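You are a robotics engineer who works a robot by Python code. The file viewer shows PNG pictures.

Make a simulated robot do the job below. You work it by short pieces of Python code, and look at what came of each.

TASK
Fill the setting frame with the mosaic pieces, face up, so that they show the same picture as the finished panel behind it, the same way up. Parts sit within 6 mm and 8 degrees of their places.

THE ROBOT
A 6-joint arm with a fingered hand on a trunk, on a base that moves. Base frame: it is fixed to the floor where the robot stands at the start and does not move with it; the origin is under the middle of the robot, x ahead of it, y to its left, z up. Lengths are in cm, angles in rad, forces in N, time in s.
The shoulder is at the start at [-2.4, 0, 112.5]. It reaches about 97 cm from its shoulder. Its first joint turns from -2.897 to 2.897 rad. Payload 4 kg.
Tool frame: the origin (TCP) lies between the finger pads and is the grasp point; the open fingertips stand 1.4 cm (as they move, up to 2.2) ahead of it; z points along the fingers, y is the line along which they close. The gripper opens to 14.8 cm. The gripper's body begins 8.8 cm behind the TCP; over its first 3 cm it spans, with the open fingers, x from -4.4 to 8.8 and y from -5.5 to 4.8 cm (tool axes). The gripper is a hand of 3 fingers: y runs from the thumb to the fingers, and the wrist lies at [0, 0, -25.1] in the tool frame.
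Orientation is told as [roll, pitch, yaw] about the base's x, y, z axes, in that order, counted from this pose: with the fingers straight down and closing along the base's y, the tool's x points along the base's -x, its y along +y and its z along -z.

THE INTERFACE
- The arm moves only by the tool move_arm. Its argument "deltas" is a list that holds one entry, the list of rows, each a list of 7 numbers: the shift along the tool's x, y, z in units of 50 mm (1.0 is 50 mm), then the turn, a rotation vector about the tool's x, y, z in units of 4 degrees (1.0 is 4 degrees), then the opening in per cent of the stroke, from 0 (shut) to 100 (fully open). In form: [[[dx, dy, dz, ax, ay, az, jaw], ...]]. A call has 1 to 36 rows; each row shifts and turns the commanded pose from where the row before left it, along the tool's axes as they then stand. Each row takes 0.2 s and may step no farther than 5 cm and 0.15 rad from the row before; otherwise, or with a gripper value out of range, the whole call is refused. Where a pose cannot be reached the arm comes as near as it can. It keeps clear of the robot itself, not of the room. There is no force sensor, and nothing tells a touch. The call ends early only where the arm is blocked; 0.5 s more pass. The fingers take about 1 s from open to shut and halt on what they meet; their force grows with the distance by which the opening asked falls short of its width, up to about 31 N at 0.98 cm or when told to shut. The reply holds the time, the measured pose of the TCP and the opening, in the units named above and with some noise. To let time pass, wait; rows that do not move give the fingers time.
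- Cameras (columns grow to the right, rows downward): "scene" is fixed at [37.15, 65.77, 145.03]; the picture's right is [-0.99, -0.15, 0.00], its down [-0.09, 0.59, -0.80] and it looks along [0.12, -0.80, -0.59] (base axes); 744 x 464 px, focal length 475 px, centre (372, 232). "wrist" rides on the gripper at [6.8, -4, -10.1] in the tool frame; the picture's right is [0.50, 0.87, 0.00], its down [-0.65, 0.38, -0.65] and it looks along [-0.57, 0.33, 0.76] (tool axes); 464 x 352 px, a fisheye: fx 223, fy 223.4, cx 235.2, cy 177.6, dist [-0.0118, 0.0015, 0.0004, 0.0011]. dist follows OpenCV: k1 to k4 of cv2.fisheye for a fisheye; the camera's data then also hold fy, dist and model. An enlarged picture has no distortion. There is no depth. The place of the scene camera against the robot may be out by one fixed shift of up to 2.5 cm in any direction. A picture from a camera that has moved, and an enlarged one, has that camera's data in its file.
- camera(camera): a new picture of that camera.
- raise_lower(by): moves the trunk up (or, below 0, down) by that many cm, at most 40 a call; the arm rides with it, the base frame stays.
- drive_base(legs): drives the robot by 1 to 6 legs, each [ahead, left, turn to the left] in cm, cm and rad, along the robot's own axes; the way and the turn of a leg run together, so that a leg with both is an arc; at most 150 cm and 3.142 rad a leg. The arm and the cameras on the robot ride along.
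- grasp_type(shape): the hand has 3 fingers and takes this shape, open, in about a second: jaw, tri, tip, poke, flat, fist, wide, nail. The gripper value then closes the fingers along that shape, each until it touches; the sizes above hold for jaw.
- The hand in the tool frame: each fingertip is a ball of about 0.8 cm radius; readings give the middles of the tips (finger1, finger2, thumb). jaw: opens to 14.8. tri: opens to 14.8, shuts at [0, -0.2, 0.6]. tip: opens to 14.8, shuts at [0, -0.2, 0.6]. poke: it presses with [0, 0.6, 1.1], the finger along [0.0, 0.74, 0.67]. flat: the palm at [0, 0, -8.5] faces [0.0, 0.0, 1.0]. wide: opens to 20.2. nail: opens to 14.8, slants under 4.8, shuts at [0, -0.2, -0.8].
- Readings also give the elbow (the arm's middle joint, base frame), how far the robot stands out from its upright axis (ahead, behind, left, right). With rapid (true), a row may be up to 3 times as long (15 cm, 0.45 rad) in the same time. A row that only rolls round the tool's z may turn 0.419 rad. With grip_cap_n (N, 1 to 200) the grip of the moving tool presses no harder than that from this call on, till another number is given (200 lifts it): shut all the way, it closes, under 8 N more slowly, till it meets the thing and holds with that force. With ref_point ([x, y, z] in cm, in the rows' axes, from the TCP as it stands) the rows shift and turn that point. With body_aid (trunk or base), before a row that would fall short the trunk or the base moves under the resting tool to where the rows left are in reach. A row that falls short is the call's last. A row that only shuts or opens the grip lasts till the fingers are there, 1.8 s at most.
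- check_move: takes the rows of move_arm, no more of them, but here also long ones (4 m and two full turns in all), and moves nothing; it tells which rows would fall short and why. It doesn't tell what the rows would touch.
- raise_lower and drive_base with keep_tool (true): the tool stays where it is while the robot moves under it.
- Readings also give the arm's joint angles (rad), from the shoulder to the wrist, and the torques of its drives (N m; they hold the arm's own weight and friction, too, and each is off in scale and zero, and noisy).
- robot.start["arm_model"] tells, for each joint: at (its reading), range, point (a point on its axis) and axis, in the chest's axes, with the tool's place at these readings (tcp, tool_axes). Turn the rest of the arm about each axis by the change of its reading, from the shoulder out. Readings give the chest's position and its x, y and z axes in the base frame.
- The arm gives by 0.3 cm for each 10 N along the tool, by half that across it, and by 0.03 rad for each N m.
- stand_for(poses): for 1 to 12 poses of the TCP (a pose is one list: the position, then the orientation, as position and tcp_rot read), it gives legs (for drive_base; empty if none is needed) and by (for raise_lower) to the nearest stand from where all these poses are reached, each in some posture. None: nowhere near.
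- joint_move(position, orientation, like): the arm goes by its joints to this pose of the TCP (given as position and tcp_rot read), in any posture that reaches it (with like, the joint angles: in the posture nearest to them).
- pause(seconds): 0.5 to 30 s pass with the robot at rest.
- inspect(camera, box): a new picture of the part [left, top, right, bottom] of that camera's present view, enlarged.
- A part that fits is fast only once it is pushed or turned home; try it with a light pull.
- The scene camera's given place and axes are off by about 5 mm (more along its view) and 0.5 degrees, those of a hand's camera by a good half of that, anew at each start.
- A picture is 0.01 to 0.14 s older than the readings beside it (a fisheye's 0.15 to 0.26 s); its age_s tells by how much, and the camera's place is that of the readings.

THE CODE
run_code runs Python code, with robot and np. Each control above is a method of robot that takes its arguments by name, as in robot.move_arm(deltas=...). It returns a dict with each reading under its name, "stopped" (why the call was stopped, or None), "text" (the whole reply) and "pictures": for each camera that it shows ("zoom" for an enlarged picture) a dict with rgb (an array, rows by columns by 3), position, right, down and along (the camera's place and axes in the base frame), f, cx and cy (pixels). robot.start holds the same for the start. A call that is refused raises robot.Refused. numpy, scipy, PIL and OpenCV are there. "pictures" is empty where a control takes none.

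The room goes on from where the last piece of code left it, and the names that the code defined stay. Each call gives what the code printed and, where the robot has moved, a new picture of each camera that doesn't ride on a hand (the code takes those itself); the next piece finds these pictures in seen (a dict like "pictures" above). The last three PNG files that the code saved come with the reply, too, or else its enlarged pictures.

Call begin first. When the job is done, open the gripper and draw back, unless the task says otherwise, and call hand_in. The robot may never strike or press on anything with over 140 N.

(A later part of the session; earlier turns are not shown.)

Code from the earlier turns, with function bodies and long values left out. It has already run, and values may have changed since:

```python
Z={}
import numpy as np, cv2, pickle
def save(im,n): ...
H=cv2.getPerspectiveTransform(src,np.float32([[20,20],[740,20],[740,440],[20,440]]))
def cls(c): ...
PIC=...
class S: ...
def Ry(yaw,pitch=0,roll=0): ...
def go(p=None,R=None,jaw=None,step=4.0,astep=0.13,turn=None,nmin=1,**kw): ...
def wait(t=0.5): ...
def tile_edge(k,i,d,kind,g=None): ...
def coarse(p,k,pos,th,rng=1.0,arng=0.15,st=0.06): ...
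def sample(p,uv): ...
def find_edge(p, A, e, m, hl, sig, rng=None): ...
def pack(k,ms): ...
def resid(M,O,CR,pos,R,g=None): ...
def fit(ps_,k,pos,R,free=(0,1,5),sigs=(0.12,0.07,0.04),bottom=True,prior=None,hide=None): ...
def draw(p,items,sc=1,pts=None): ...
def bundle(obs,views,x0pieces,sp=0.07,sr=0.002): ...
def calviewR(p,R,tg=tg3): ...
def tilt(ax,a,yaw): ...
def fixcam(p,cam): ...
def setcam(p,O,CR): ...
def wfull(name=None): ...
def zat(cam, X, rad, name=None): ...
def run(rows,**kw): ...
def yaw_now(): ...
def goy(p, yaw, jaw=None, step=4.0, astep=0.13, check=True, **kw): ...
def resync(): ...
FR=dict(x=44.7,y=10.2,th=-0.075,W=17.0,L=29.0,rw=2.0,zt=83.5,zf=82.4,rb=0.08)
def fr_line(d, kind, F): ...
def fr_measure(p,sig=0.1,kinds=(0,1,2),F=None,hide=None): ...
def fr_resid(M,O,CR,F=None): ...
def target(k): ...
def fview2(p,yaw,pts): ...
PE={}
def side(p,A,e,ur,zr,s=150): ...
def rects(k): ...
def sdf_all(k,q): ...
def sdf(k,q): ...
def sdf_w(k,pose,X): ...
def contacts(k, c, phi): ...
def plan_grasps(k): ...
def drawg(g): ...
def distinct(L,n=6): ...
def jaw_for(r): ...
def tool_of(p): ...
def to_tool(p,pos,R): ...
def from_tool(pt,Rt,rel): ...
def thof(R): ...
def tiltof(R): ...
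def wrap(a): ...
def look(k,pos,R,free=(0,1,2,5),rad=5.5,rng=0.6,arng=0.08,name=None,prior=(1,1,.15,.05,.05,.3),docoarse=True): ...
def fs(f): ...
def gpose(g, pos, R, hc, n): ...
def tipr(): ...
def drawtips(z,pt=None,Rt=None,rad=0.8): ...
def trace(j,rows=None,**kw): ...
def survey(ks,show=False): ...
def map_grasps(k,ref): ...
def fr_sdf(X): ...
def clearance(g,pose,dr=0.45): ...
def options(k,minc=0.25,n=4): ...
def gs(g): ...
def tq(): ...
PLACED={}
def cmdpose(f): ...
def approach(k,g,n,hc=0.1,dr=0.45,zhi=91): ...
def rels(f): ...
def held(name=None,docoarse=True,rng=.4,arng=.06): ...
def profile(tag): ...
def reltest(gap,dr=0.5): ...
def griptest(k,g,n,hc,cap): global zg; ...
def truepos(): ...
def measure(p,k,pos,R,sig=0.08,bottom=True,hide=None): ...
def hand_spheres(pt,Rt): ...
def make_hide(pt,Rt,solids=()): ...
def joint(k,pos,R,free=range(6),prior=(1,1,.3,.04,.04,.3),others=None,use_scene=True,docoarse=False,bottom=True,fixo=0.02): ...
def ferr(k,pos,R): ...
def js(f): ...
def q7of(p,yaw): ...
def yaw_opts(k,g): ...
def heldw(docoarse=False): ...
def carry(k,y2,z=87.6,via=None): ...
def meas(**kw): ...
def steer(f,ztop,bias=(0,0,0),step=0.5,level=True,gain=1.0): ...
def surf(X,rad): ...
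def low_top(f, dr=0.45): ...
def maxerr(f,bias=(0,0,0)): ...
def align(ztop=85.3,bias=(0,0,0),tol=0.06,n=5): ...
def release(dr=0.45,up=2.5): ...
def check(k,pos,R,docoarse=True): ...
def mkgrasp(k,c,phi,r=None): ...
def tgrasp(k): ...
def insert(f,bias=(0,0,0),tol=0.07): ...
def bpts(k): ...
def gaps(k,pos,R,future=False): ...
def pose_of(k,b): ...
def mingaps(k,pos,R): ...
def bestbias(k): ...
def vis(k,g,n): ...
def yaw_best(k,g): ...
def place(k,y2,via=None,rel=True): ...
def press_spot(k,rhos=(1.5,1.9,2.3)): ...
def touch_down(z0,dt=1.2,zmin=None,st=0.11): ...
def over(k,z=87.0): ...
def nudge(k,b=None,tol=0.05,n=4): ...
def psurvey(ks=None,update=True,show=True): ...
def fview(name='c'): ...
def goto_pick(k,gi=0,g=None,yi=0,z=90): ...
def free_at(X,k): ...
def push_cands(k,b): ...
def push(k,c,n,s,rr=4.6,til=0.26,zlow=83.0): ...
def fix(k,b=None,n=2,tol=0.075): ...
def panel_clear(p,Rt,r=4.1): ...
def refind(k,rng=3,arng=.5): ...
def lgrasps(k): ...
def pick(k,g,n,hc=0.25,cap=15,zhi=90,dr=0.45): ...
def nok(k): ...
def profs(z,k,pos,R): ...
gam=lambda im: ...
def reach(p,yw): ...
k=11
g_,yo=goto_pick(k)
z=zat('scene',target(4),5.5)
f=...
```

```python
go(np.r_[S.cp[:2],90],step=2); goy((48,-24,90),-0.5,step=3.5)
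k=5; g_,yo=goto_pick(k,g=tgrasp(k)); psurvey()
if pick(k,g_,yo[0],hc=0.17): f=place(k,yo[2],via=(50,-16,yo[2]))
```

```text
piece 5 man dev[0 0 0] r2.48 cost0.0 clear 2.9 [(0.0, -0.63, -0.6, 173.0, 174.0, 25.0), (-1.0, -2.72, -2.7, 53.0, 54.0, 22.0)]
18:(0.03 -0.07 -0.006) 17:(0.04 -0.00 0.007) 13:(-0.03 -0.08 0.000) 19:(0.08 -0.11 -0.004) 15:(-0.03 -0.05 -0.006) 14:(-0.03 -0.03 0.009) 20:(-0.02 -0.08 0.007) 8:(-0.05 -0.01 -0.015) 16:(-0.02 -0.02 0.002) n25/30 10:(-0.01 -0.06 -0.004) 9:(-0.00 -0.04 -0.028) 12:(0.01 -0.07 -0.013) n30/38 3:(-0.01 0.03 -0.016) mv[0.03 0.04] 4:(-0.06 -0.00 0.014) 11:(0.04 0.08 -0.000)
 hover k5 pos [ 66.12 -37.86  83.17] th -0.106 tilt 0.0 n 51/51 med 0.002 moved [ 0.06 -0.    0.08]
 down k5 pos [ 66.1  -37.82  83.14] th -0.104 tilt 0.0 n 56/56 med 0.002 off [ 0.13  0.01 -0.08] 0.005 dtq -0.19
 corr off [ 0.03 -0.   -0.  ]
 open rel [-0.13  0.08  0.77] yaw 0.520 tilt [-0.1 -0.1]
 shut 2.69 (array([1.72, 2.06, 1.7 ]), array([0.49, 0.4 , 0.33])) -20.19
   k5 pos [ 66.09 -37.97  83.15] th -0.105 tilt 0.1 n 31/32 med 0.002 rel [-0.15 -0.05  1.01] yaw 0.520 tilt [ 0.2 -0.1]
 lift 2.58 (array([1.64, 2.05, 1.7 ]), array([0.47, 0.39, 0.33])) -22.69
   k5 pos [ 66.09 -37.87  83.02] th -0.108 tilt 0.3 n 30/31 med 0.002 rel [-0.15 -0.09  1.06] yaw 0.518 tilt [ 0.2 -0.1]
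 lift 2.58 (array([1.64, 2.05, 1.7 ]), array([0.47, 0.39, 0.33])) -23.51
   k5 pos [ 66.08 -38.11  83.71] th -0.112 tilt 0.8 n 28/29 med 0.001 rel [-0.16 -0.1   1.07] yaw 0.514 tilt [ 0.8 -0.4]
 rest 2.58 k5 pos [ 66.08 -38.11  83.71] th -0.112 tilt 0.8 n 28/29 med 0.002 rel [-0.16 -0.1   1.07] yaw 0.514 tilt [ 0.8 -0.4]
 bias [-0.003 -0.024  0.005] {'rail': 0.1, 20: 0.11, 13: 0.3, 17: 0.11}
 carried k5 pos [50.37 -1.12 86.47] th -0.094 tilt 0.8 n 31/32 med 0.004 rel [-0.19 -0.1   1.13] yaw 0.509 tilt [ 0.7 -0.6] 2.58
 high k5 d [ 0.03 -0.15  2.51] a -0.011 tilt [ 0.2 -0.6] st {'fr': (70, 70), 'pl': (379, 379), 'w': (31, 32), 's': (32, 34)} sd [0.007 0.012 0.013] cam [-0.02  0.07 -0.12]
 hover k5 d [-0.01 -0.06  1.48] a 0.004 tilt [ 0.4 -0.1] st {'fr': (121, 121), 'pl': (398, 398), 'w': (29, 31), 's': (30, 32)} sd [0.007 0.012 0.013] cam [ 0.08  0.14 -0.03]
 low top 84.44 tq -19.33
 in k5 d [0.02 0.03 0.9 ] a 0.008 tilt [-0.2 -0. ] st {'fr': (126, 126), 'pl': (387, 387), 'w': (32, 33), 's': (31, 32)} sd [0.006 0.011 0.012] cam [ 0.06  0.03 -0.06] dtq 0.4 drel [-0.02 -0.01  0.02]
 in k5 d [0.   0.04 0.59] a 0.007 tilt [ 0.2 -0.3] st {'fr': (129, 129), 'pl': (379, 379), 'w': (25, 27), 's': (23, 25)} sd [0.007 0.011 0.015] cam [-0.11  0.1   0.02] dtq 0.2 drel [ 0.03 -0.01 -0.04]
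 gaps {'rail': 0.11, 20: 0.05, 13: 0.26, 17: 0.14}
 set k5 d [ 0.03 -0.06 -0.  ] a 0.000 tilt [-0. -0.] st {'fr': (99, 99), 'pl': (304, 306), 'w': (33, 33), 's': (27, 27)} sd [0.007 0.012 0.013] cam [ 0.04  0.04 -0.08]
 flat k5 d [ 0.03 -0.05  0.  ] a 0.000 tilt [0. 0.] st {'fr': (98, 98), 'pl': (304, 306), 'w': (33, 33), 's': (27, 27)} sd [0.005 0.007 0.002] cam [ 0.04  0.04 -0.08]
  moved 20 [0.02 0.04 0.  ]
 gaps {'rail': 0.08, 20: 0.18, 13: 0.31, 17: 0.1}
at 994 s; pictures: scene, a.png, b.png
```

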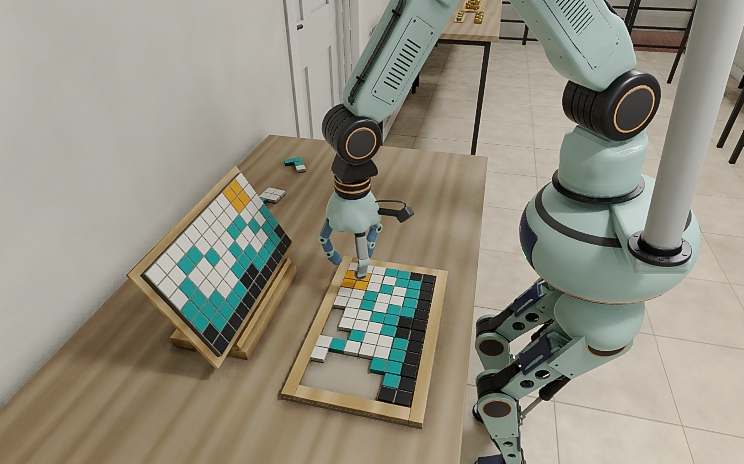

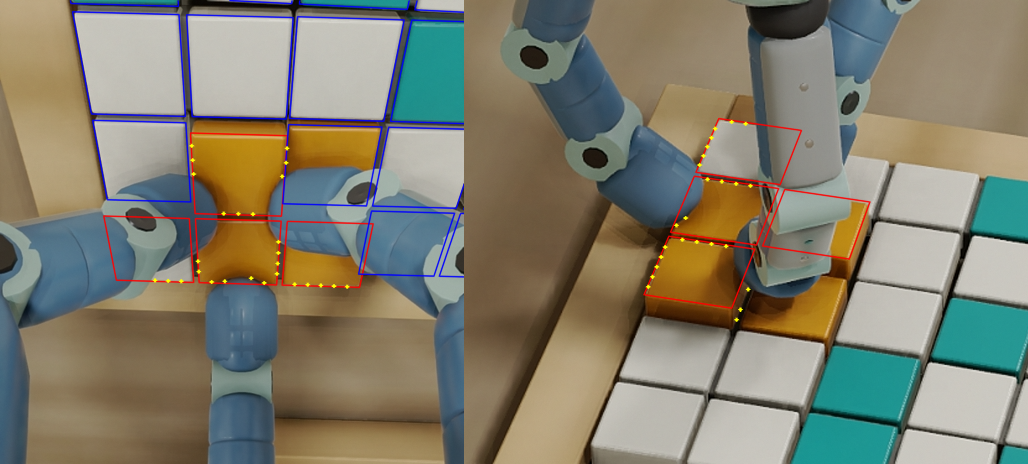

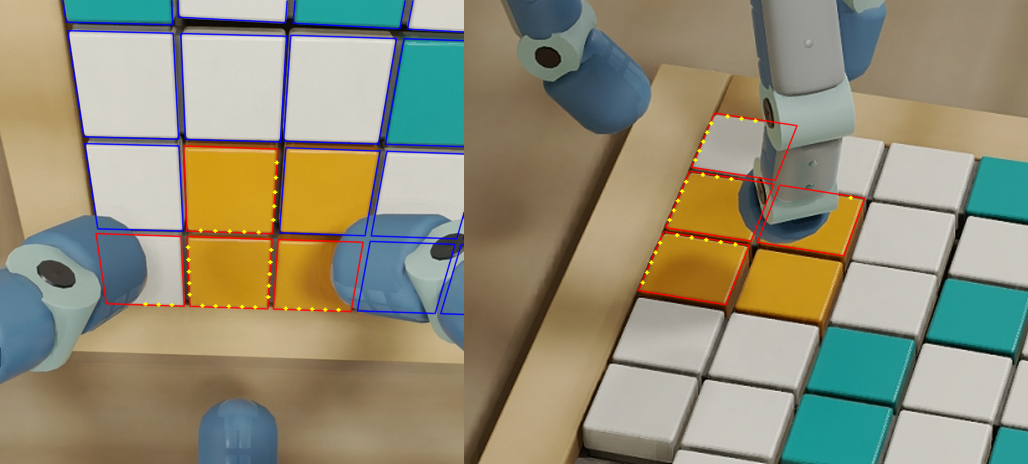

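```python
go(np.r_[S.cp[:2],90],step=2); goy((48,-24,90),-0.5,step=3.5)
k=7; g_=max(options(k,n=4),key=lambda g:clearance(g,PE[k])-g['cost']*3); g_,yo=goto_pick(k,g=g_); psurvey()
if pick(k,g_,yo[0],hc=0.14): f=place(k,yo[2],via=(47,-18,(yo[1]+yo[2])/2))
```

```text
piece 7 FCF dev[-15   0  15] r3.58 cost3.0 clear 1.6 [(-1.0, -2.18, -0.87, 84.0, 159.0, 27.0), (0.0, -0.09, 1.23, -156.0, -81.0, 27.0), (-2.0, -4.27, -2.96, -36.0, 39.0, 23.0)]
18:(0.03 -0.07 -0.006) 17:(0.03 -0.00 0.008) 13:(-0.03 -0.08 0.001) 19:(0.08 -0.11 -0.003) 15:(-0.03 -0.05 -0.006) 14:(-0.03 -0.02 0.009) 20:(-0.02 -0.02 -0.004) 8:(-0.05 -0.01 -0.015) 16:(-0.02 -0.02 0.002) n25/30 10:(-0.01 -0.06 -0.004) 9:(-0.00 -0.04 -0.028) 12:(0.01 -0.07 -0.013) n30/38 3:(-0.01 0.03 -0.016) 4:(-0.05 -0.00 0.010) n23/31 11:(0.04 0.08 0.000) 5:(0.03 -0.04 -0.000)
 hover k7 pos [ 60.09 -56.37  83.02] th -1.392 tilt 0.0 n 55/55 med 0.002 moved [-0.06  0.05 -0.07]
 down k7 pos [ 60.13 -56.49  83.14] th -1.392 tilt 0.0 n 55/55 med 0.003 off [ 0.06  0.03 -0.02] 0.005 dtq 0.3
 open rel [0.06 0.45 0.76] yaw 0.790 tilt [-0.1  0. ]
 shut 4.73 (array([2.79, 2.75, 2.85]), array([0.41, 0.42, 0.37])) -19.12
   k7 pos [ 59.93 -56.57  83.31] th -1.433 tilt 7.6 n 35/47 med 0.010 rel [-0.09  0.34  1.02] yaw 0.749 tilt [5.  5.8]
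 lift 4.73 (array([2.79, 2.75, 2.85]), array([0.41, 0.42, 0.37])) -21.67
   k7 pos [ 59.8  -56.26  83.42] th -1.448 tilt 9.6 n 29/41 med 0.015 rel [0.11 0.17 0.82] yaw 0.736 tilt [8.9 3.4]
 lift 4.72 (array([2.79, 2.75, 2.89]), array([0.41, 0.42, 0.49])) -23.9
   k7 pos [ 59.79 -56.2   83.64] th -1.419 tilt 0.6 n 45/47 med 0.003 rel [0.06 0.12 1.1 ] yaw 0.765 tilt [0.4 0.2]
 rest 4.72 k7 pos [ 59.79 -56.2   83.63] th -1.420 tilt 0.5 n 46/47 med 0.002 rel [0.06 0.12 1.1 ] yaw 0.765 tilt [0.4 0.3]
 bias [ 0.029 -0.019  0.007] {18: 0.15, 19: 0.24}
 carried k7 pos [46.48 19.66 86.36] th -0.110 tilt 0.8 n 47/48 med 0.003 rel [0.01 0.11 1.25] yaw 0.759 tilt [-0.7 -0.4] 4.69
 high k7 d [-0.17 -0.11  2.51] a -0.029 tilt [-0.2  0.2] st {'fr': (136, 136), 'pl': (272, 297), 'w': (47, 48), 's': (17, 18)} sd [0.01  0.012 0.017] cam [-0.07  0.09 -0.07]
 hover k7 d [0.06 0.08 1.38] a 0.009 tilt [ 0.2 -0.2] st {'fr': (144, 144), 'pl': (301, 301), 'w': (47, 48), 's': (17, 17)} sd [0.01  0.012 0.017] cam [-0.18  0.14 -0.03]
 hover k7 d [-0.01 -0.07  1.34] a 0.008 tilt [-0.2  0.5] st {'fr': (162, 162), 'pl': (291, 291), 'w': (47, 48), 's': (17, 17)} sd [0.01  0.012 0.017] cam [-0.06 -0.02 -0.04]
 low top 84.32 tq -22.1
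 in k7 d [0.08 0.07 0.94] a 0.008 tilt [ 0.2 -0.3] st {'fr': (149, 149), 'pl': (273, 273), 'w': (47, 48), 's': (17, 17)} sd [0.01  0.012 0.017] cam [-0.17  0.04 -0.08] dtq -0.3 drel [ 0.01 -0.01 -0.02]
 in k7 d [ 0.1  -0.02  0.46] a 0.008 tilt [-0.  -0.2] st {'fr': (150, 150), 'pl': (293, 293), 'w': (45, 46), 's': (17, 17)} sd [0.01  0.011 0.016] cam [-0.15  0.09 -0.04] dtq -0.3 drel [-0.    0.    0.01]
 gaps {18: 0.21, 19: 0.24}
 set k7 d [ 0.08 -0.02  0.01] a 0.016 tilt [-0.1  0.3] st {'fr': (121, 121), 'pl': (274, 297), 'w': (50, 50), 's': (20, 20)} sd [0.008 0.011 0.016] cam [-0.01 -0.04 -0.03]
 flat k7 d [ 0.09 -0.03  0.  ] a 0.017 tilt [0. 0.] st {'fr': (118, 118), 'pl': (276, 300), 'w': (50, 50), 's': (20, 20)} sd [0.006 0.007 0.002] cam [-0.02 -0.04 -0.03]
  moved 9 [0.02 0.06 0.  ]
  moved 3 [-0.07 -0.13  0.  ]
 gaps {18: 0.16, 19: 0.24}
at 1032 s; pictures: scene, a.png, b.png
```

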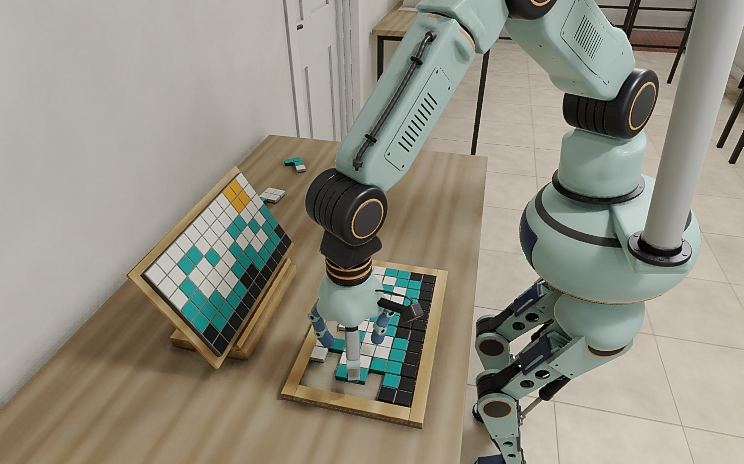

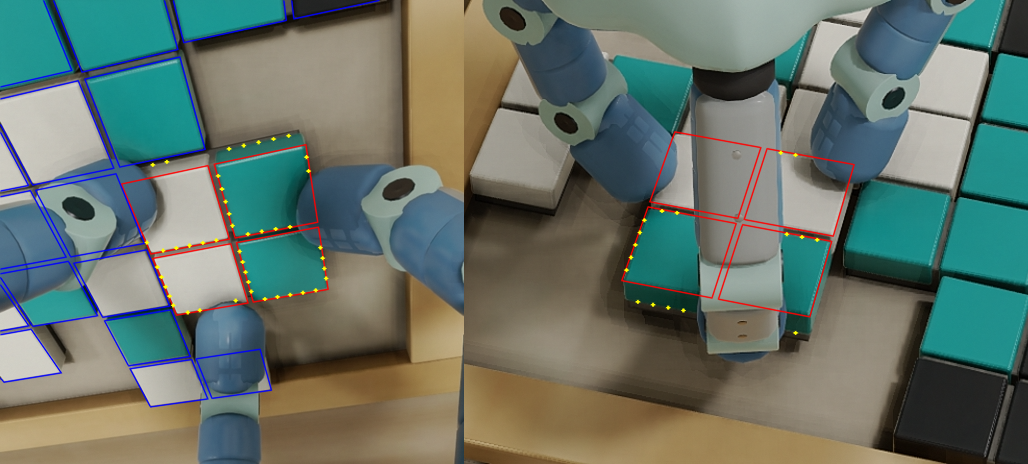

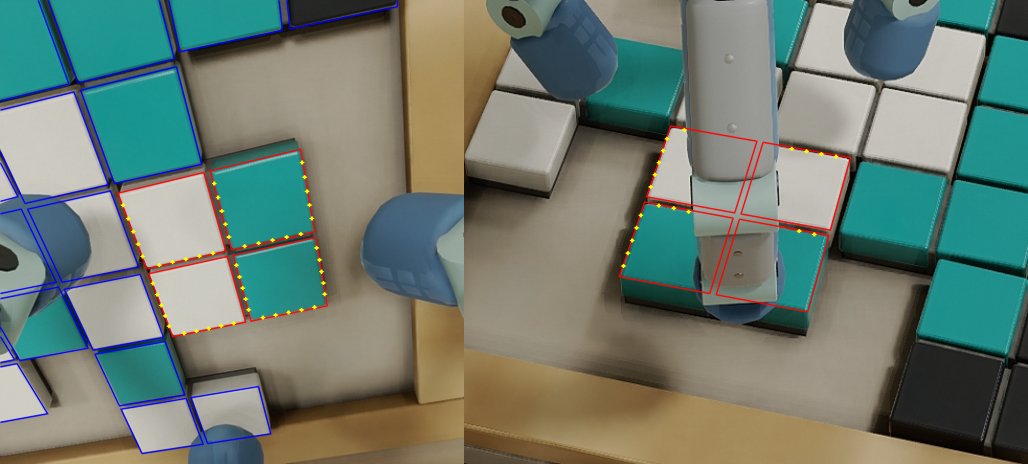

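```python
fix(7,b=(0.0,-0.04,0),n=1)
go(np.r_[S.cp[:2],90],step=2); goy((47,-22,90),-0.5,step=3.5)
k=6; g_=options(k)[0]; Y=yaw_best(k,g_); print(Y)
yi=[i for i,y in enumerate(Y) if abs(y[4])>60 and abs(y[4]-95)>40][0]
g_,yo=goto_pick(k,g=g_,yi=yi); psurvey()
```

```text
error 0.10 [(np.float64(0.03), array([ 2.3, -0.7]), array([1., 0.]), np.float64(0.09))]
  push done -0.00 of 0.09 gap 0.09 z 83.18 dtq 0.1 [ 0.08 -0.04] (50, 50) (27, 27)
  push done 0.08 of 0.09 gap -0.03 z 83.18 dtq 0.3 [ 0.01 -0.05] (49, 49) (27, 27)
 set k7 d [ 0.   -0.04  0.01] a 0.009 tilt [-0.6 -0. ] st {'fr': (137, 137), 'pl': (360, 372), 'w': (50, 50), 's': (32, 32)} sd [0.006 0.009 0.014] cam [-0.09 -0.04 -0.03]
 flat k7 d [ 0.01 -0.05  0.  ] a 0.008 tilt [0. 0.] st {'fr': (139, 139), 'pl': (362, 374), 'w': (50, 50), 's': (32, 32)} sd [0.005 0.006 0.002] cam [-0.09 -0.05 -0.03]
  moved 10 [-0.04  0.01  0.  ]
  moved 12 [-0.02  0.07  0.  ]
  moved 3 [-0.08  0.02  0.  ]
  moved 4 [-0.1  -0.03  0.  ]
 gaps {18: 0.14, 19: 0.21}
[(-2, np.float64(-4.52), np.float64(-2.96), -50, 39, 22), (0, np.float64(-0.33), np.float64(1.23), -170, -81, 21), (-1, np.float64(-2.43), np.float64(-0.87), 70, 159, 18)]
piece 6 FVF dev[-15   0  15] r2.30 cost1.9 clear 39.9 [(-2.0, -4.52, -2.96, -50.0, 39.0, 22.0), (0.0, -0.33, 1.23, -170.0, -81.0, 21.0), (-1.0, -2.43, -0.87, 70.0, 159.0, 18.0)]
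18:(0.03 -0.07 -0.004) 17:(0.03 -0.00 0.008) 13:(-0.03 -0.08 0.001) 19:(0.08 -0.11 -0.003) 15:(-0.03 -0.05 -0.006) 14:(-0.03 -0.03 0.009) 20:(-0.02 -0.02 -0.004) 8:(-0.05 -0.01 -0.015) 16:(-0.02 -0.02 0.002) n25/30 10:(-0.01 -0.06 -0.004) mv[0.05 0.  ] 9:(-0.00 -0.04 -0.028) mv[ 0.   -0.05] 12:(0.02 -0.07 -0.004) mv[ 0.04 -0.04] n24/29 3:(0.08 -0.08 0.035) mv[ 0.23 -0.01] n18/26 4:(-0.06 -0.00 0.010) mv[0.09 0.03] 11:(0.04 0.08 -0.000) 5:(0.03 -0.04 -0.000) 7:(0.01 -0.04 0.008)
at 1048 s; pictures: scene, a.png, b.png
```

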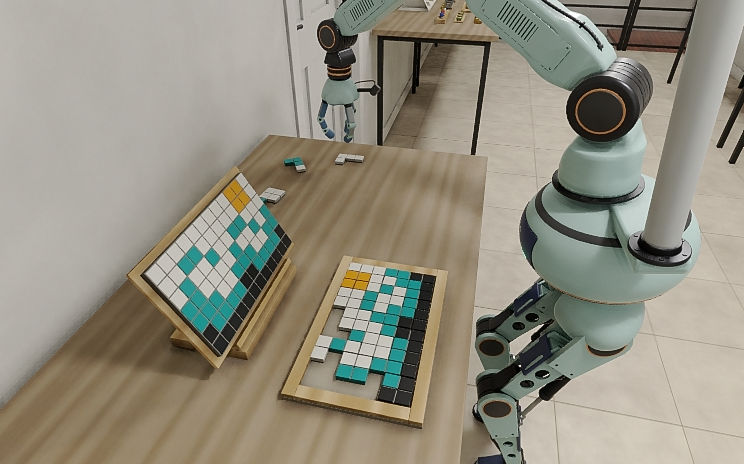

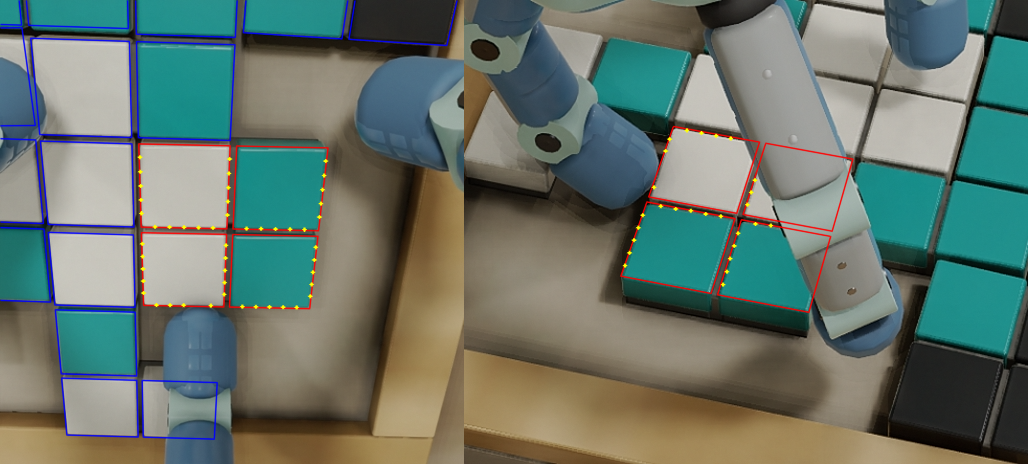

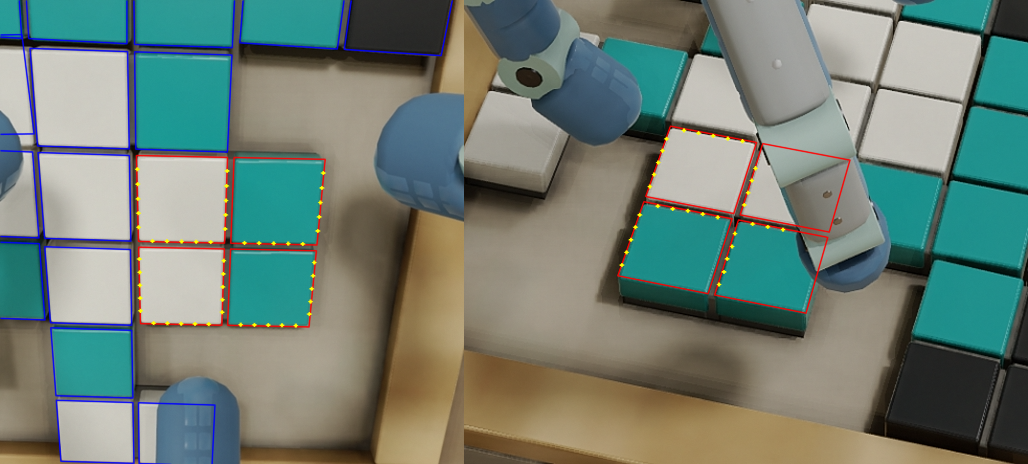

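```python
PLACED[3]=pose_of(3,(-.01,.03,-.016)); PLACED[12]=pose_of(12,(.01,-.07,-.013)); psurvey([3,12])
if pick(k,g_,yo[0],hc=0.22): f=place(k,yo[2],via=(48,-14,(yo[1]+yo[2])/2))
```

```text
3:(-0.01 0.03 -0.016) 12:(0.01 -0.07 -0.012) n30/37
 hover k6 pos [ 61.18 -49.69  83.17] th -1.645 tilt 0.0 n 38/38 med 0.002 moved [-0.1   0.    0.08]
 down k6 pos [ 61.26 -49.78  83.07] th -1.644 tilt 0.0 n 45/45 med 0.001 off [0.02 0.04 0.02] 0.002 dtq -0.05
 open rel [ 1.52 -0.05  0.8 ] yaw -1.307 tilt [ 0.  -0.1]
 shut 2.54 (array([2.01, 1.72, 1.51]), array([0.53, 0.39, 0.31])) -20.22
   k6 pos [ 61.17 -49.69  83.02] th -1.646 tilt 1.6 n 29/29 med 0.001 rel [ 1.63 -0.05  0.95] yaw -1.310 tilt [ 0.6 -1.6]
 lift 2.43 (array([1.88, 1.63, 1.46]), array([0.45, 0.45, 0.39])) -23.29
   k6 pos [ 61.16 -49.67  83.18] th -1.650 tilt 3.3 n 44/44 med 0.003 rel [ 1.62 -0.12  1.  ] yaw -1.313 tilt [ 1.5 -3. ]
 lift 2.43 (array([1.88, 1.63, 1.46]), array([0.45, 0.45, 0.39])) -24.03
   k6 pos [ 61.13 -49.75  83.79] th -1.651 tilt 3.8 n 44/44 med 0.002 rel [ 1.62 -0.13  1.  ] yaw -1.314 tilt [ 2.2 -3.1]
 rest 2.43 k6 pos [ 61.13 -49.75  83.79] th -1.651 tilt 3.9 n 44/44 med 0.002 rel [ 1.62 -0.13  1.  ] yaw -1.315 tilt [ 2.2 -3.1]
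 bias [-0.027 -0.063 -0.001] {'rail': 0.15, 20: 0.11, 15: 0.15, 19: 0.11, 14: 0.11}
 carried k6 pos [51.32 11.77 86.56] th -0.094 tilt 2.8 n 30/33 med 0.002 rel [ 1.63 -0.13  1.02] yaw -1.320 tilt [ 1.7 -2.4] 2.42
 high k6 d [-0.07  0.03  2.67] a -0.011 tilt [2.7 1. ] st {'fr': (137, 137), 'pl': (338, 345), 'w': (30, 33), 's': (22, 22)} sd [0.007 0.009 0.01 ] cam [-0.03 -0.08 -0.01]
 hover k6 d [-0.02 -0.14  1.35] a 0.004 tilt [0.2 0.2] st {'fr': (180, 180), 'pl': (400, 400), 'w': (35, 36), 's': (19, 19)} sd [0.007 0.01  0.011] cam [-0.07 -0.03  0.02]
 hover k6 d [ 0.   -0.12  1.29] a -0.004 tilt [-0.3 -0. ] st {'fr': (189, 189), 'pl': (418, 418), 'w': (36, 36), 's': (17, 18)} sd [0.007 0.01  0.012] cam [0.02 0.06 0.05]
 hover k6 d [0.06 0.02 1.36] a -0.004 tilt [ 0.3 -0.4] st {'fr': (176, 176), 'pl': (343, 343), 'w': (34, 35), 's': (18, 19)} sd [0.007 0.009 0.011] cam [ 0.01 -0.08 -0.11]
 hover k6 d [-0.09 -0.08  1.33] a -0.000 tilt [-0.   0.3] st {'fr': (175, 175), 'pl': (359, 359), 'w': (35, 36), 's': (18, 18)} sd [0.006 0.009 0.011] cam [ 0.1  -0.03  0.04]
 hover k6 d [-0.09 -0.05  1.42] a 0.000 tilt [-0.  -0.2] st {'fr': (184, 184), 'pl': (427, 427), 'w': (35, 36), 's': (19, 19)} sd [0.007 0.009 0.011] cam [ 0.04 -0.01  0.09]
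 hover k6 d [ 0.   -0.04  1.29] a -0.000 tilt [-0.2  0.1] st {'fr': (192, 192), 'pl': (418, 418), 'w': (36, 36), 's': (18, 19)} sd [0.007 0.009 0.012] cam [ 0.01  0.13 -0.01]
 low top 84.55 tq -21.62
 in k6 d [-0.05 -0.07  0.94] a 0.000 tilt [-0.1  0.1] st {'fr': (184, 184), 'pl': (417, 417), 'w': (35, 35), 's': (15, 15)} sd [0.006 0.01  0.011] cam [0.01 0.13 0.  ] dtq -0.3 drel [ 0.01  0.   -0.01]
 in k6 d [-0.04 -0.05  0.67] a -0.007 tilt [ 0.3 -0.2] st {'fr': (184, 184), 'pl': (390, 390), 'w': (35, 35), 's': (15, 15)} sd [0.007 0.009 0.011] cam [0.08 0.   0.11] dtq -0.2 drel [ 0.   -0.   -0.01]
 gaps {'rail': 0.15, 20: 0.12, 15: 0.15, 19: 0.09, 14: 0.11}
 set k6 d [-0.11 -0.02  0.  ] a -0.001 tilt [0.1 0. ] st {'fr': (138, 138), 'pl': (377, 382), 'w': (27, 27), 's': (16, 16)} sd [0.01  0.018 0.015] cam [-0.   -0.11 -0.11]
 flat k6 d [-0.12 -0.02  0.  ] a -0.002 tilt [0. 0.] st {'fr': (139, 139), 'pl': (377, 382), 'w': (25, 25), 's': (16, 17)} sd [0.01  0.009 0.004] cam [-0.   -0.12 -0.11]
  moved 3 [0.01 0.12 0.  ]
 gaps {'rail': 0.24, 20: 0.17, 15: 0.11, 19: 0.07, 14: 0.07}
at 1083 s; pictures: scene, a.png, b.png
```

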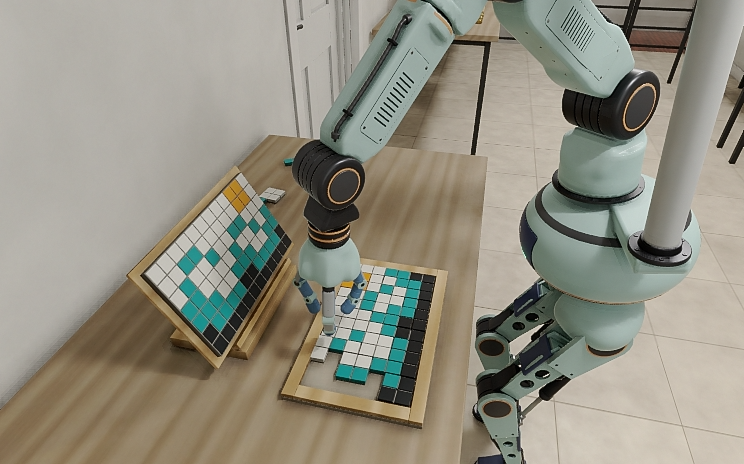

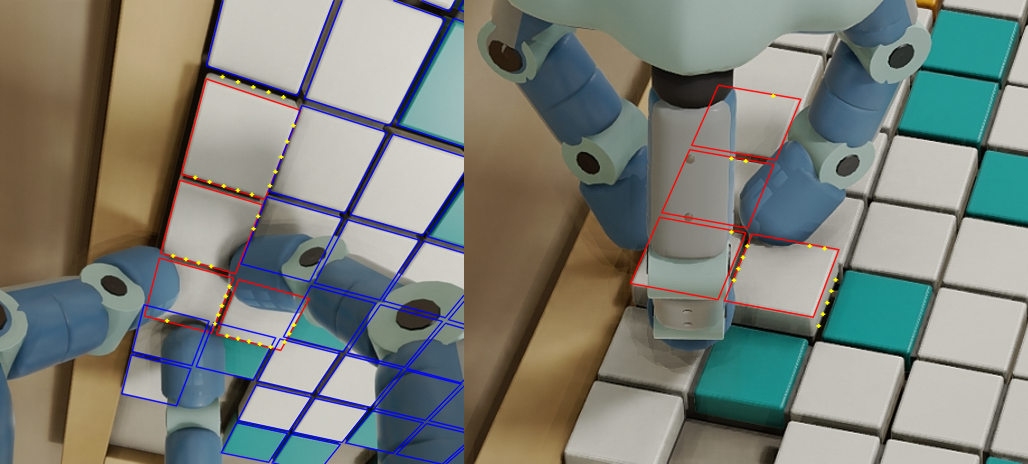

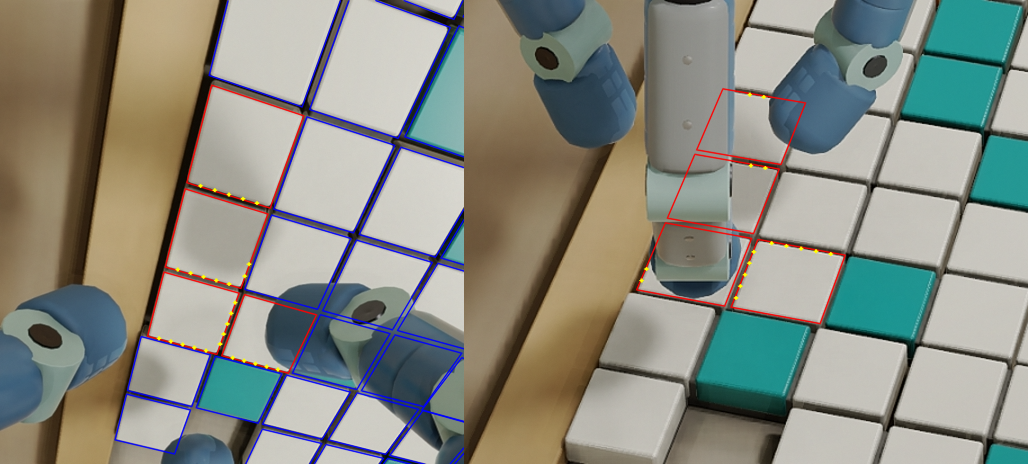

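```python
go(np.r_[S.cp[:2],90],step=2); k=1; g_=options(k)[0]; yo=yaw_best(k,g_)[0]
goy((46,-12,90),0.0,step=3.5); goy((52,-30,90),yo[1],step=3.5)
p,yw=gpose(g_,*PE[k],0,yo[0]); print([panel_clear(S.cp+(np.r_[p[:2],90]-S.cp)*t,Ry(yw)) for t in (0,.3,.6,1)])
g_,yo=goto_pick(k,g=g_); PLACED[3]=pose_of(3,(-.01,.03,-.016)); psurvey()
if pick(k,g_,yo[0],hc=0.17):
    go(np.r_[S.cp[:2],87.6],step=.8); goy((52,-29,87.6),yo[1]+.8,step=1.8,astep=.09)
    f=place(k,yo[2],via=(46,-10,0.0))
```

```text
[15.8, 11.5, 8.9, 8.7]
piece 1 FCF dev[-15  -2  15] r3.59 cost3.1 clear 24.4 [(-3.0, -2.59, 0.71, 61.0, -111.0, 36.0), (-2.0, -0.49, -3.48, -179.0, 9.0, 33.0)]
18:(0.03 -0.07 -0.004) 17:(0.03 -0.00 0.008) 13:(-0.03 -0.08 0.001) 19:(0.08 -0.09 -0.003) 15:(-0.05 -0.05 -0.001) 14:(-0.05 -0.03 0.007) 20:(-0.02 -0.02 -0.004) 8:(-0.05 -0.01 -0.015) 16:(-0.02 -0.02 0.003) n25/30 10:(-0.01 -0.06 -0.005) 9:(-0.00 -0.04 -0.028) 12:(0.01 -0.07 -0.015) n30/40 3:(-0.02 0.03 -0.014) 4:(-0.06 -0.01 0.015) 11:(0.04 0.08 -0.000) 5:(0.03 -0.05 -0.000) 7:(0.01 -0.04 0.007) 6:(-0.11 -0.03 -0.000)
 hover k1 pos [ 76.16 -27.72  82.99] th 2.910 tilt 0.0 n 70/70 med 0.003 moved [-0.06 -0.11 -0.1 ]
 down k1 pos [ 76.27 -27.79  83.14] th 2.908 tilt 0.0 n 70/70 med 0.002 off [-0.04  0.12 -0.15] 0.003 dtq -0.78
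 corr off [-0.03  0.02  0.05]
 open rel [0.69 0.12 0.72] yaw -0.791 tilt [ 0.2 -0.2]
 shut 4.83 (array([2.64, 2.9 , 2.88]), array([0.38, 0.42, 0.47])) -20.73
   k1 pos [ 76.02 -27.53  82.94] th 2.937 tilt 0.4 n 58/58 med 0.002 rel [ 0.62 -0.16  1.08] yaw -0.764 tilt [0.4 0.1]
 lift 4.73 (array([2.64, 2.9 , 2.9 ]), array([0.38, 0.42, 0.53])) -24.03
   k1 pos [ 76.   -27.42  83.13] th 2.933 tilt 0.3 n 51/51 med 0.001 rel [ 0.6  -0.17  1.12] yaw -0.769 tilt [ 0.4 -0.1]
 lift 4.68 (array([2.59, 2.76, 2.9 ]), array([0.47, 0.45, 0.53])) -26.34
   k1 pos [ 76.01 -27.43  83.56] th 2.931 tilt 0.4 n 58/58 med 0.002 rel [ 0.62 -0.22  1.12] yaw -0.769 tilt [-0.1  0.1]
 rest 4.68 k1 pos [ 76.01 -27.43  83.55] th 2.931 tilt 0.4 n 58/58 med 0.002 rel [ 0.62 -0.22  1.12] yaw -0.769 tilt [-0.1  0.1]
 bias [-0.013 -0.057  0.011] {'rail': 0.13, 7: 0.15, 19: 0.17}
 carried k1 pos [51.03 21.1  86.29] th -0.059 tilt 0.6 n 53/54 med 0.003 rel [ 0.59 -0.25  1.19] yaw -0.773 tilt [-0.5 -0.4] 4.64
 high k1 d [-0.21 -0.09  2.39] a 0.022 tilt [-0.  -0.5] st {'fr': (69, 69), 'pl': (264, 265), 'w': (60, 62), 's': (47, 48)} sd [0.005 0.007 0.009] cam [ 0.02 -0.   -0.  ]
 hover k1 d [ 0.06 -0.05  1.37] a 0.013 tilt [-0.2 -0.1] st {'fr': (117, 117), 'pl': (361, 365), 'w': (58, 59), 's': (44, 44)} sd [0.005 0.007 0.008] cam [-0.1  -0.06 -0.06]
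 hover k1 d [ 0.03 -0.04  1.34] a 0.007 tilt [ 0.2 -0.1] st {'fr': (118, 118), 'pl': (363, 367), 'w': (61, 62), 's': (45, 45)} sd [0.005 0.006 0.008] cam [-0.06 -0.01 -0.05]
 low top 84.29 tq -23.75
 in k1 d [ 0.03 -0.04  0.94] a 0.008 tilt [ 0.1 -0. ] st {'fr': (113, 113), 'pl': (358, 361), 'w': (61, 62), 's': (45, 45)} sd [0.005 0.006 0.008] cam [-0.03  0.04 -0.06] dtq -0.2 drel [-0.01  0.    0.  ]
 in k1 d [ 0.03 -0.04  0.44] a 0.016 tilt [0.2 0. ] st {'fr': (109, 109), 'pl': (349, 350), 'w': (58, 59), 's': (46, 46)} sd [0.005 0.006 0.008] cam [-0.03 -0.11  0.03] dtq -0.7 drel [ 0.    0.01 -0.  ]
 gaps {'rail': 0.07, 7: 0.19, 19: 0.15}
 set k1 d [ 0.05 -0.13  0.01] a 0.008 tilt [-0. -0.] st {'fr': (102, 102), 'pl': (255, 255), 'w': (65, 65), 's': (45, 45)} sd [0.005 0.007 0.008] cam [ 0.03 -0.01  0.03]
 flat k1 d [ 0.05 -0.13  0.  ] a 0.008 tilt [0. 0.] st {'fr': (101, 101), 'pl': (256, 256), 'w': (65, 65), 's': (45, 45)} sd [0.004 0.004 0.001] cam [ 0.03 -0.01  0.03]
  moved 9 [-0.02  0.07  0.  ]
 gaps {'rail': 0.07, 7: 0.2, 19: 0.11}
at 1128 s; pictures: scene, a.png, b.png
```

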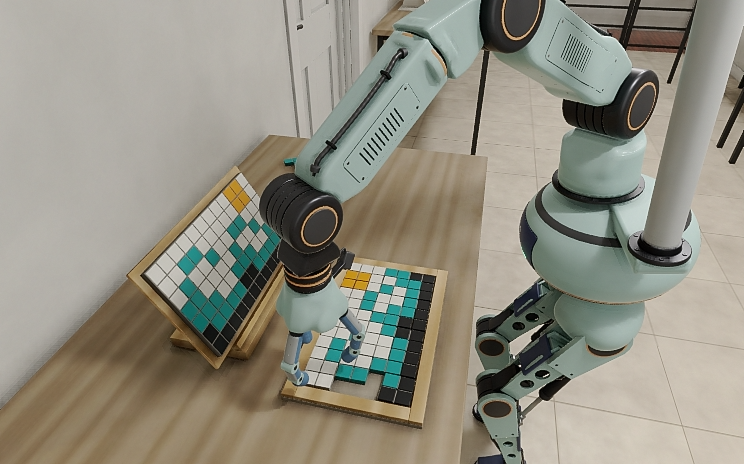

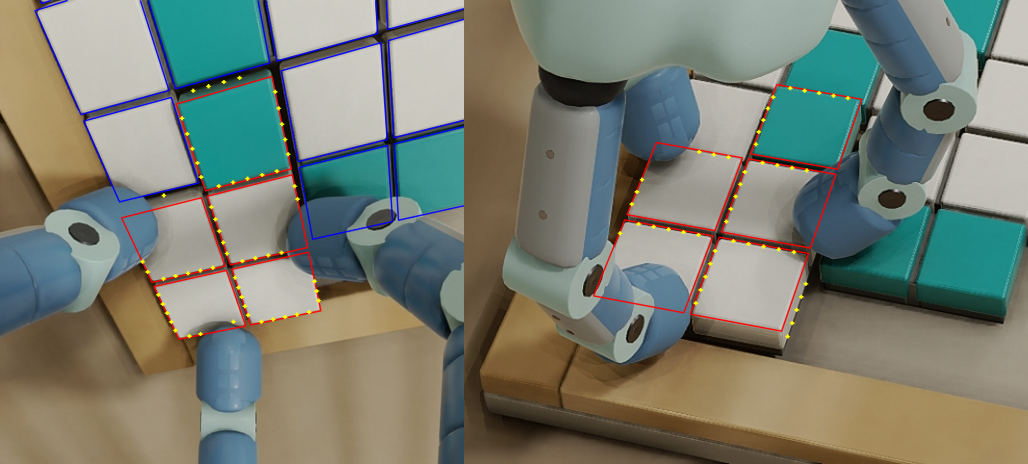

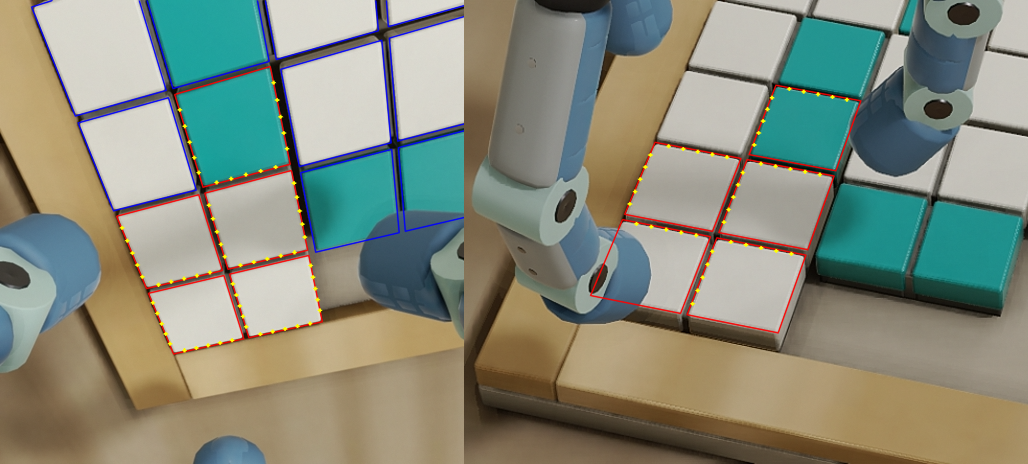

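```python
go(np.r_[S.cp[:2],90],step=2); goy((46,-12,90),0.6,step=3.5); goy((52,-32,90),0.7,step=3.5)
k=2; g_,yo=goto_pick(k,gi=0,yi=0); psurvey()
if pick(k,g_,yo[0],hc=0.22):
    go(np.r_[S.cp[:2],87.6],step=.8); goy((52,-30,87.6),0.0,step=1.8,astep=.09)
    f=place(k,yo[2],via=(44,-10,-0.8))
```

```text
piece 2 FVF dev[-15   0  15] r2.30 cost1.9 clear 41.1 [(-1.0, 0.75, -1.39, -108.0, 129.0, 22.0), (-3.0, -3.44, 0.71, 12.0, -111.0, 18.0)]
18:(0.03 -0.07 -0.004) 17:(0.03 -0.00 0.008) 13:(-0.03 -0.08 0.001) 19:(0.08 -0.09 -0.003) 15:(-0.05 -0.05 -0.001) 14:(-0.05 -0.03 0.007) 20:(-0.02 -0.02 -0.004) 8:(-0.05 -0.01 -0.015) 16:(-0.02 -0.02 0.002) n25/30 10:(-0.01 -0.06 -0.003) 9:(-0.00 -0.04 -0.028) mv[ 0.02 -0.07] 12:(0.01 -0.06 -0.012) n30/37 3:(-0.02 -0.08 0.036) mv[-0.01 -0.1 ] n17/24 4:(-0.06 -0.00 0.014) 11:(0.04 0.08 -0.000) 5:(0.03 -0.04 -0.000) 7:(0.01 -0.04 0.008) 6:(-0.11 -0.03 -0.000) 1:(0.05 -0.13 0.007)
 hover k2 pos [ 74.61 -44.71  83.08] th 2.051 tilt 0.0 n 49/49 med 0.004 moved [ 0.03 -0.03 -0.01]
 down k2 pos [ 74.47 -44.73  83.09] th 2.055 tilt 0.0 n 59/59 med 0.004 off [0.11 0.04 0.02] -0.001 dtq -0.17
 corr off [-0.02  0.03 -0.04]
 open rel [-0.69  1.41  0.86] yaw 1.308 tilt [ 0.  -0.1]
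 shut 2.52 (array([1.86, 1.97, 1.9 ]), array([0.48, 0.53, 0.54])) -25.14
   k2 pos [ 74.54 -44.5   83.05] th 2.054 tilt 0.2 n 37/37 med 0.003 rel [-0.75  1.41  0.96] yaw 1.309 tilt [-0.1  0.2]
 lift 2.42 (array([1.63, 1.89, 1.58]), array([0.52, 0.45, 0.37])) -26.66
   k2 pos [ 74.73 -44.58  83.11] th 2.052 tilt 0.5 n 33/36 med 0.002 rel [-0.78  1.26  1.11] yaw 1.305 tilt [-0.2 -0.5]
 lift 2.42 (array([1.63, 1.89, 1.58]), array([0.52, 0.45, 0.37])) -27.53
   k2 pos [ 74.64 -44.72  83.81] th 2.053 tilt 0.4 n 31/37 med 0.003 rel [-0.76  1.24  1.09] yaw 1.306 tilt [ 0.1 -0.4]
 rest 2.42 k2 pos [ 74.64 -44.73  83.82] th 2.053 tilt 0.4 n 31/36 med 0.003 rel [-0.76  1.24  1.08] yaw 1.306 tilt [ 0.2 -0.4]
 bias [ 0.014 -0.036 -0.001] {'rail': 0.16, 9: 0.12, 18: 0.2, 1: 0.17, 7: 0.14}
 carried k2 pos [45.05 22.83 86.23] th -0.073 tilt 1.3 n 31/32 med 0.003 rel [-0.83  1.26  1.16] yaw 1.316 tilt [ 0.5 -1.2] 2.41
 high k2 d [-0.07 -0.17  2.48] a 0.012 tilt [-1.  -0.4] st {'fr': (130, 130), 'pl': (287, 314), 'w': (30, 31), 's': (22, 22)} sd [0.012 0.019 0.027] cam [-0.13 -0.01  0.08]
 hover k2 d [0.03 0.12 1.38] a -0.007 tilt [0.1 0.4] st {'fr': (158, 158), 'pl': (315, 315), 'w': (28, 31), 's': (21, 21)} sd [0.011 0.022 0.03 ] cam [0.   0.14 0.03]
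 hover k2 d [0.06 0.02 1.37] a -0.009 tilt [0.2 0.3] st {'fr': (154, 154), 'pl': (327, 327), 'w': (28, 30), 's': (21, 21)} sd [0.01  0.022 0.03 ] cam [-0.06  0.14  0.01]
 hover k2 d [ 0.01 -0.01  1.41] a 0.003 tilt [ 0.1 -0.1] st {'fr': (156, 156), 'pl': (323, 323), 'w': (29, 31), 's': (21, 21)} sd [0.01  0.022 0.03 ] cam [-0.04  0.17  0.01]
 low top 84.43 tq -22.42
 in k2 d [ 0.03 -0.01  0.88] a 0.006 tilt [-0.7  0.1] st {'fr': (155, 155), 'pl': (327, 328), 'w': (26, 28), 's': (23, 23)} sd [0.011 0.022 0.031] cam [-0.07  0.04 -0.11] dtq -0.3 drel [-0.02  0.01  0.03]
 in k2 d [-0.   -0.04  0.47] a -0.002 tilt [-0.  -0.3] st {'fr': (138, 138), 'pl': (322, 322), 'w': (26, 27), 's': (21, 21)} sd [0.012 0.024 0.032] cam [-0.1   0.1  -0.04] dtq -0.6 drel [-0.01 -0.   -0.01]
 gaps {'rail': 0.16, 9: 0.1, 18: 0.2, 1: 0.18, 7: 0.14}
 set k2 d [ 0.09  0.05 -0.  ] a -0.011 tilt [-0.3  0.1] st {'fr': (139, 139), 'pl': (381, 386), 'w': (36, 36), 's': (17, 17)} sd [0.012 0.022 0.033] cam [-0.01  0.1   0.  ]
 flat k2 d [0.1  0.05 0.  ] a -0.014 tilt [0. 0.] st {'fr': (142, 142), 'pl': (385, 392), 'w': (36, 36), 's': (15, 15)} sd [0.009 0.006 0.002] cam [-0.    0.11  0.01]
  moved 9 [0.03 0.08 0.  ]
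  moved 12 [-0.13  0.03  0.  ]
  moved 3 [-0.02  0.08  0.  ]
 gaps {'rail': 0.04, 9: 0.15, 18: 0.3, 1: 0.09, 7: 0.07}
at 1171 s; pictures: scene, a.png, b.png
```

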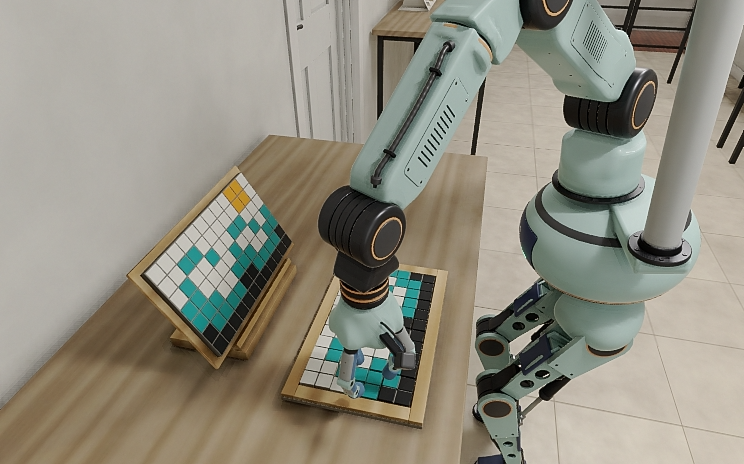

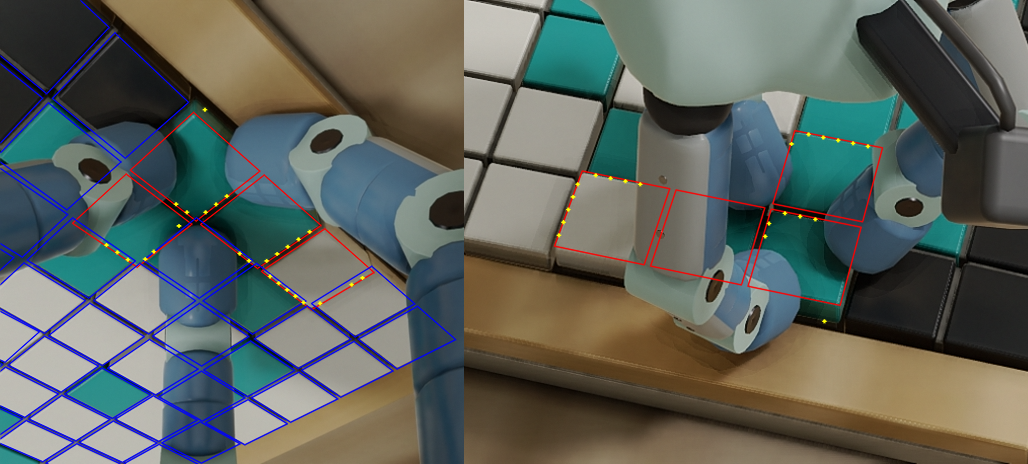

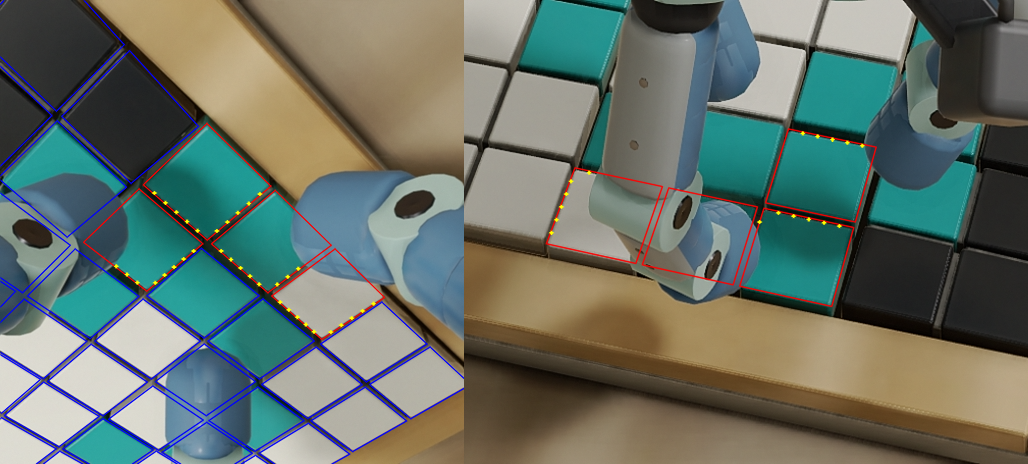

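```python
go(np.r_[S.cp[:2],94],step=2); goy((38,10,101),-0.6,jaw=100,step=3); wait(.7)
zt_=zat('wrist',(FR['x'],FR['y'],83.9),17); top=zt_['rgb']
goy((36,-16,93),1.0-0.1,step=3); wait(.7)
low=[zat('wrist',X,6)['rgb'] for X in [(38,4,83.9),(39,16,83.9),(48,10,83.9)]]
save(np.vstack([np.hstack([top,gam(low[0])]),np.hstack([gam(low[1]),gam(low[2])])]),'a')
goy((38,-42,108),-0.8,step=3.5); wait(2)
PLACED[3]=pose_of(3,(-.01,.03,-.016)); PLACED[12]=pose_of(12,(.01,-.07,-.013)); PLACED[9]=pose_of(9,(0,-.04,-.027)); psurvey()
print('max shift cm',max(np.linalg.norm(ferr(k,*v)[0][:2]) for k,v in PLACED.items()),'max deg',max(abs(np.degrees(ferr(k,*v)[1])) for k,v in PLACED.items()))
im=fview('c'); s_=28
got=[''.join(cls(im[int((11-(3-i)*2.4)*s_)-10:int((11-(3-i)*2.4)*s_)+10,int((17-(5.5-j)*2.4)*s_)-10:int((17-(5.5-j)*2.4)*s_)+10].reshape(-1,3).mean(0)) for j in range(12)) for i in range(7)]
print(got==PIC)
p0_=Z['panel']['rgb'].astype(float); p1_=robot.inspect(camera='scene',box=[110,160,330,380])['pictures']['zoom']['rgb']
print('panel shift px',cv2.phaseCorrelate(p0_[60:440,160:500].mean(2),p1_[60:440,160:500].astype(float).mean(2)))
w=cv2.warpPerspective(p1_,H,(760,460),flags=cv2.INTER_CUBIC) if isinstance(H,np.ndarray) and H.shape==(3,3) else None
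save(np.vstack([cv2.resize(w,(952,576)),im]) if w is not None else im,'c')
zat('scene',(FR['x'],FR['y'],83.9),13,'b')
```

```text
18:(0.03 -0.07 -0.005) 17:(0.03 -0.00 0.008) 13:(-0.03 -0.08 0.001) 19:(0.08 -0.09 -0.003) 15:(-0.05 -0.05 -0.001) 14:(-0.05 -0.03 0.007) 20:(-0.02 -0.02 -0.004) 8:(-0.05 -0.01 -0.015) 16:(-0.02 -0.02 0.002) n25/30 10:(-0.01 -0.06 -0.003) 9:(0.01 -0.04 -0.039) n15/25 12:(0.01 -0.07 -0.011) 3:(0.09 -0.07 0.036) mv[ 0.09 -0.11] n18/22 4:(-0.05 -0.00 0.009) n23/34 11:(0.04 0.08 -0.000) 5:(0.03 -0.05 -0.000) 7:(0.01 -0.04 0.008) 6:(-0.11 -0.03 -0.000) 1:(0.05 -0.13 0.007) 2:(0.09 0.06 -0.013)
max shift cm 0.1413826150504371 max deg 2.2267913807272772
True
panel shift px ((0.016685397316393846, 0.009113728052113856), 0.8740374604641375)
at 1184 s; pictures: scene, a.png, c.png, b.png
```

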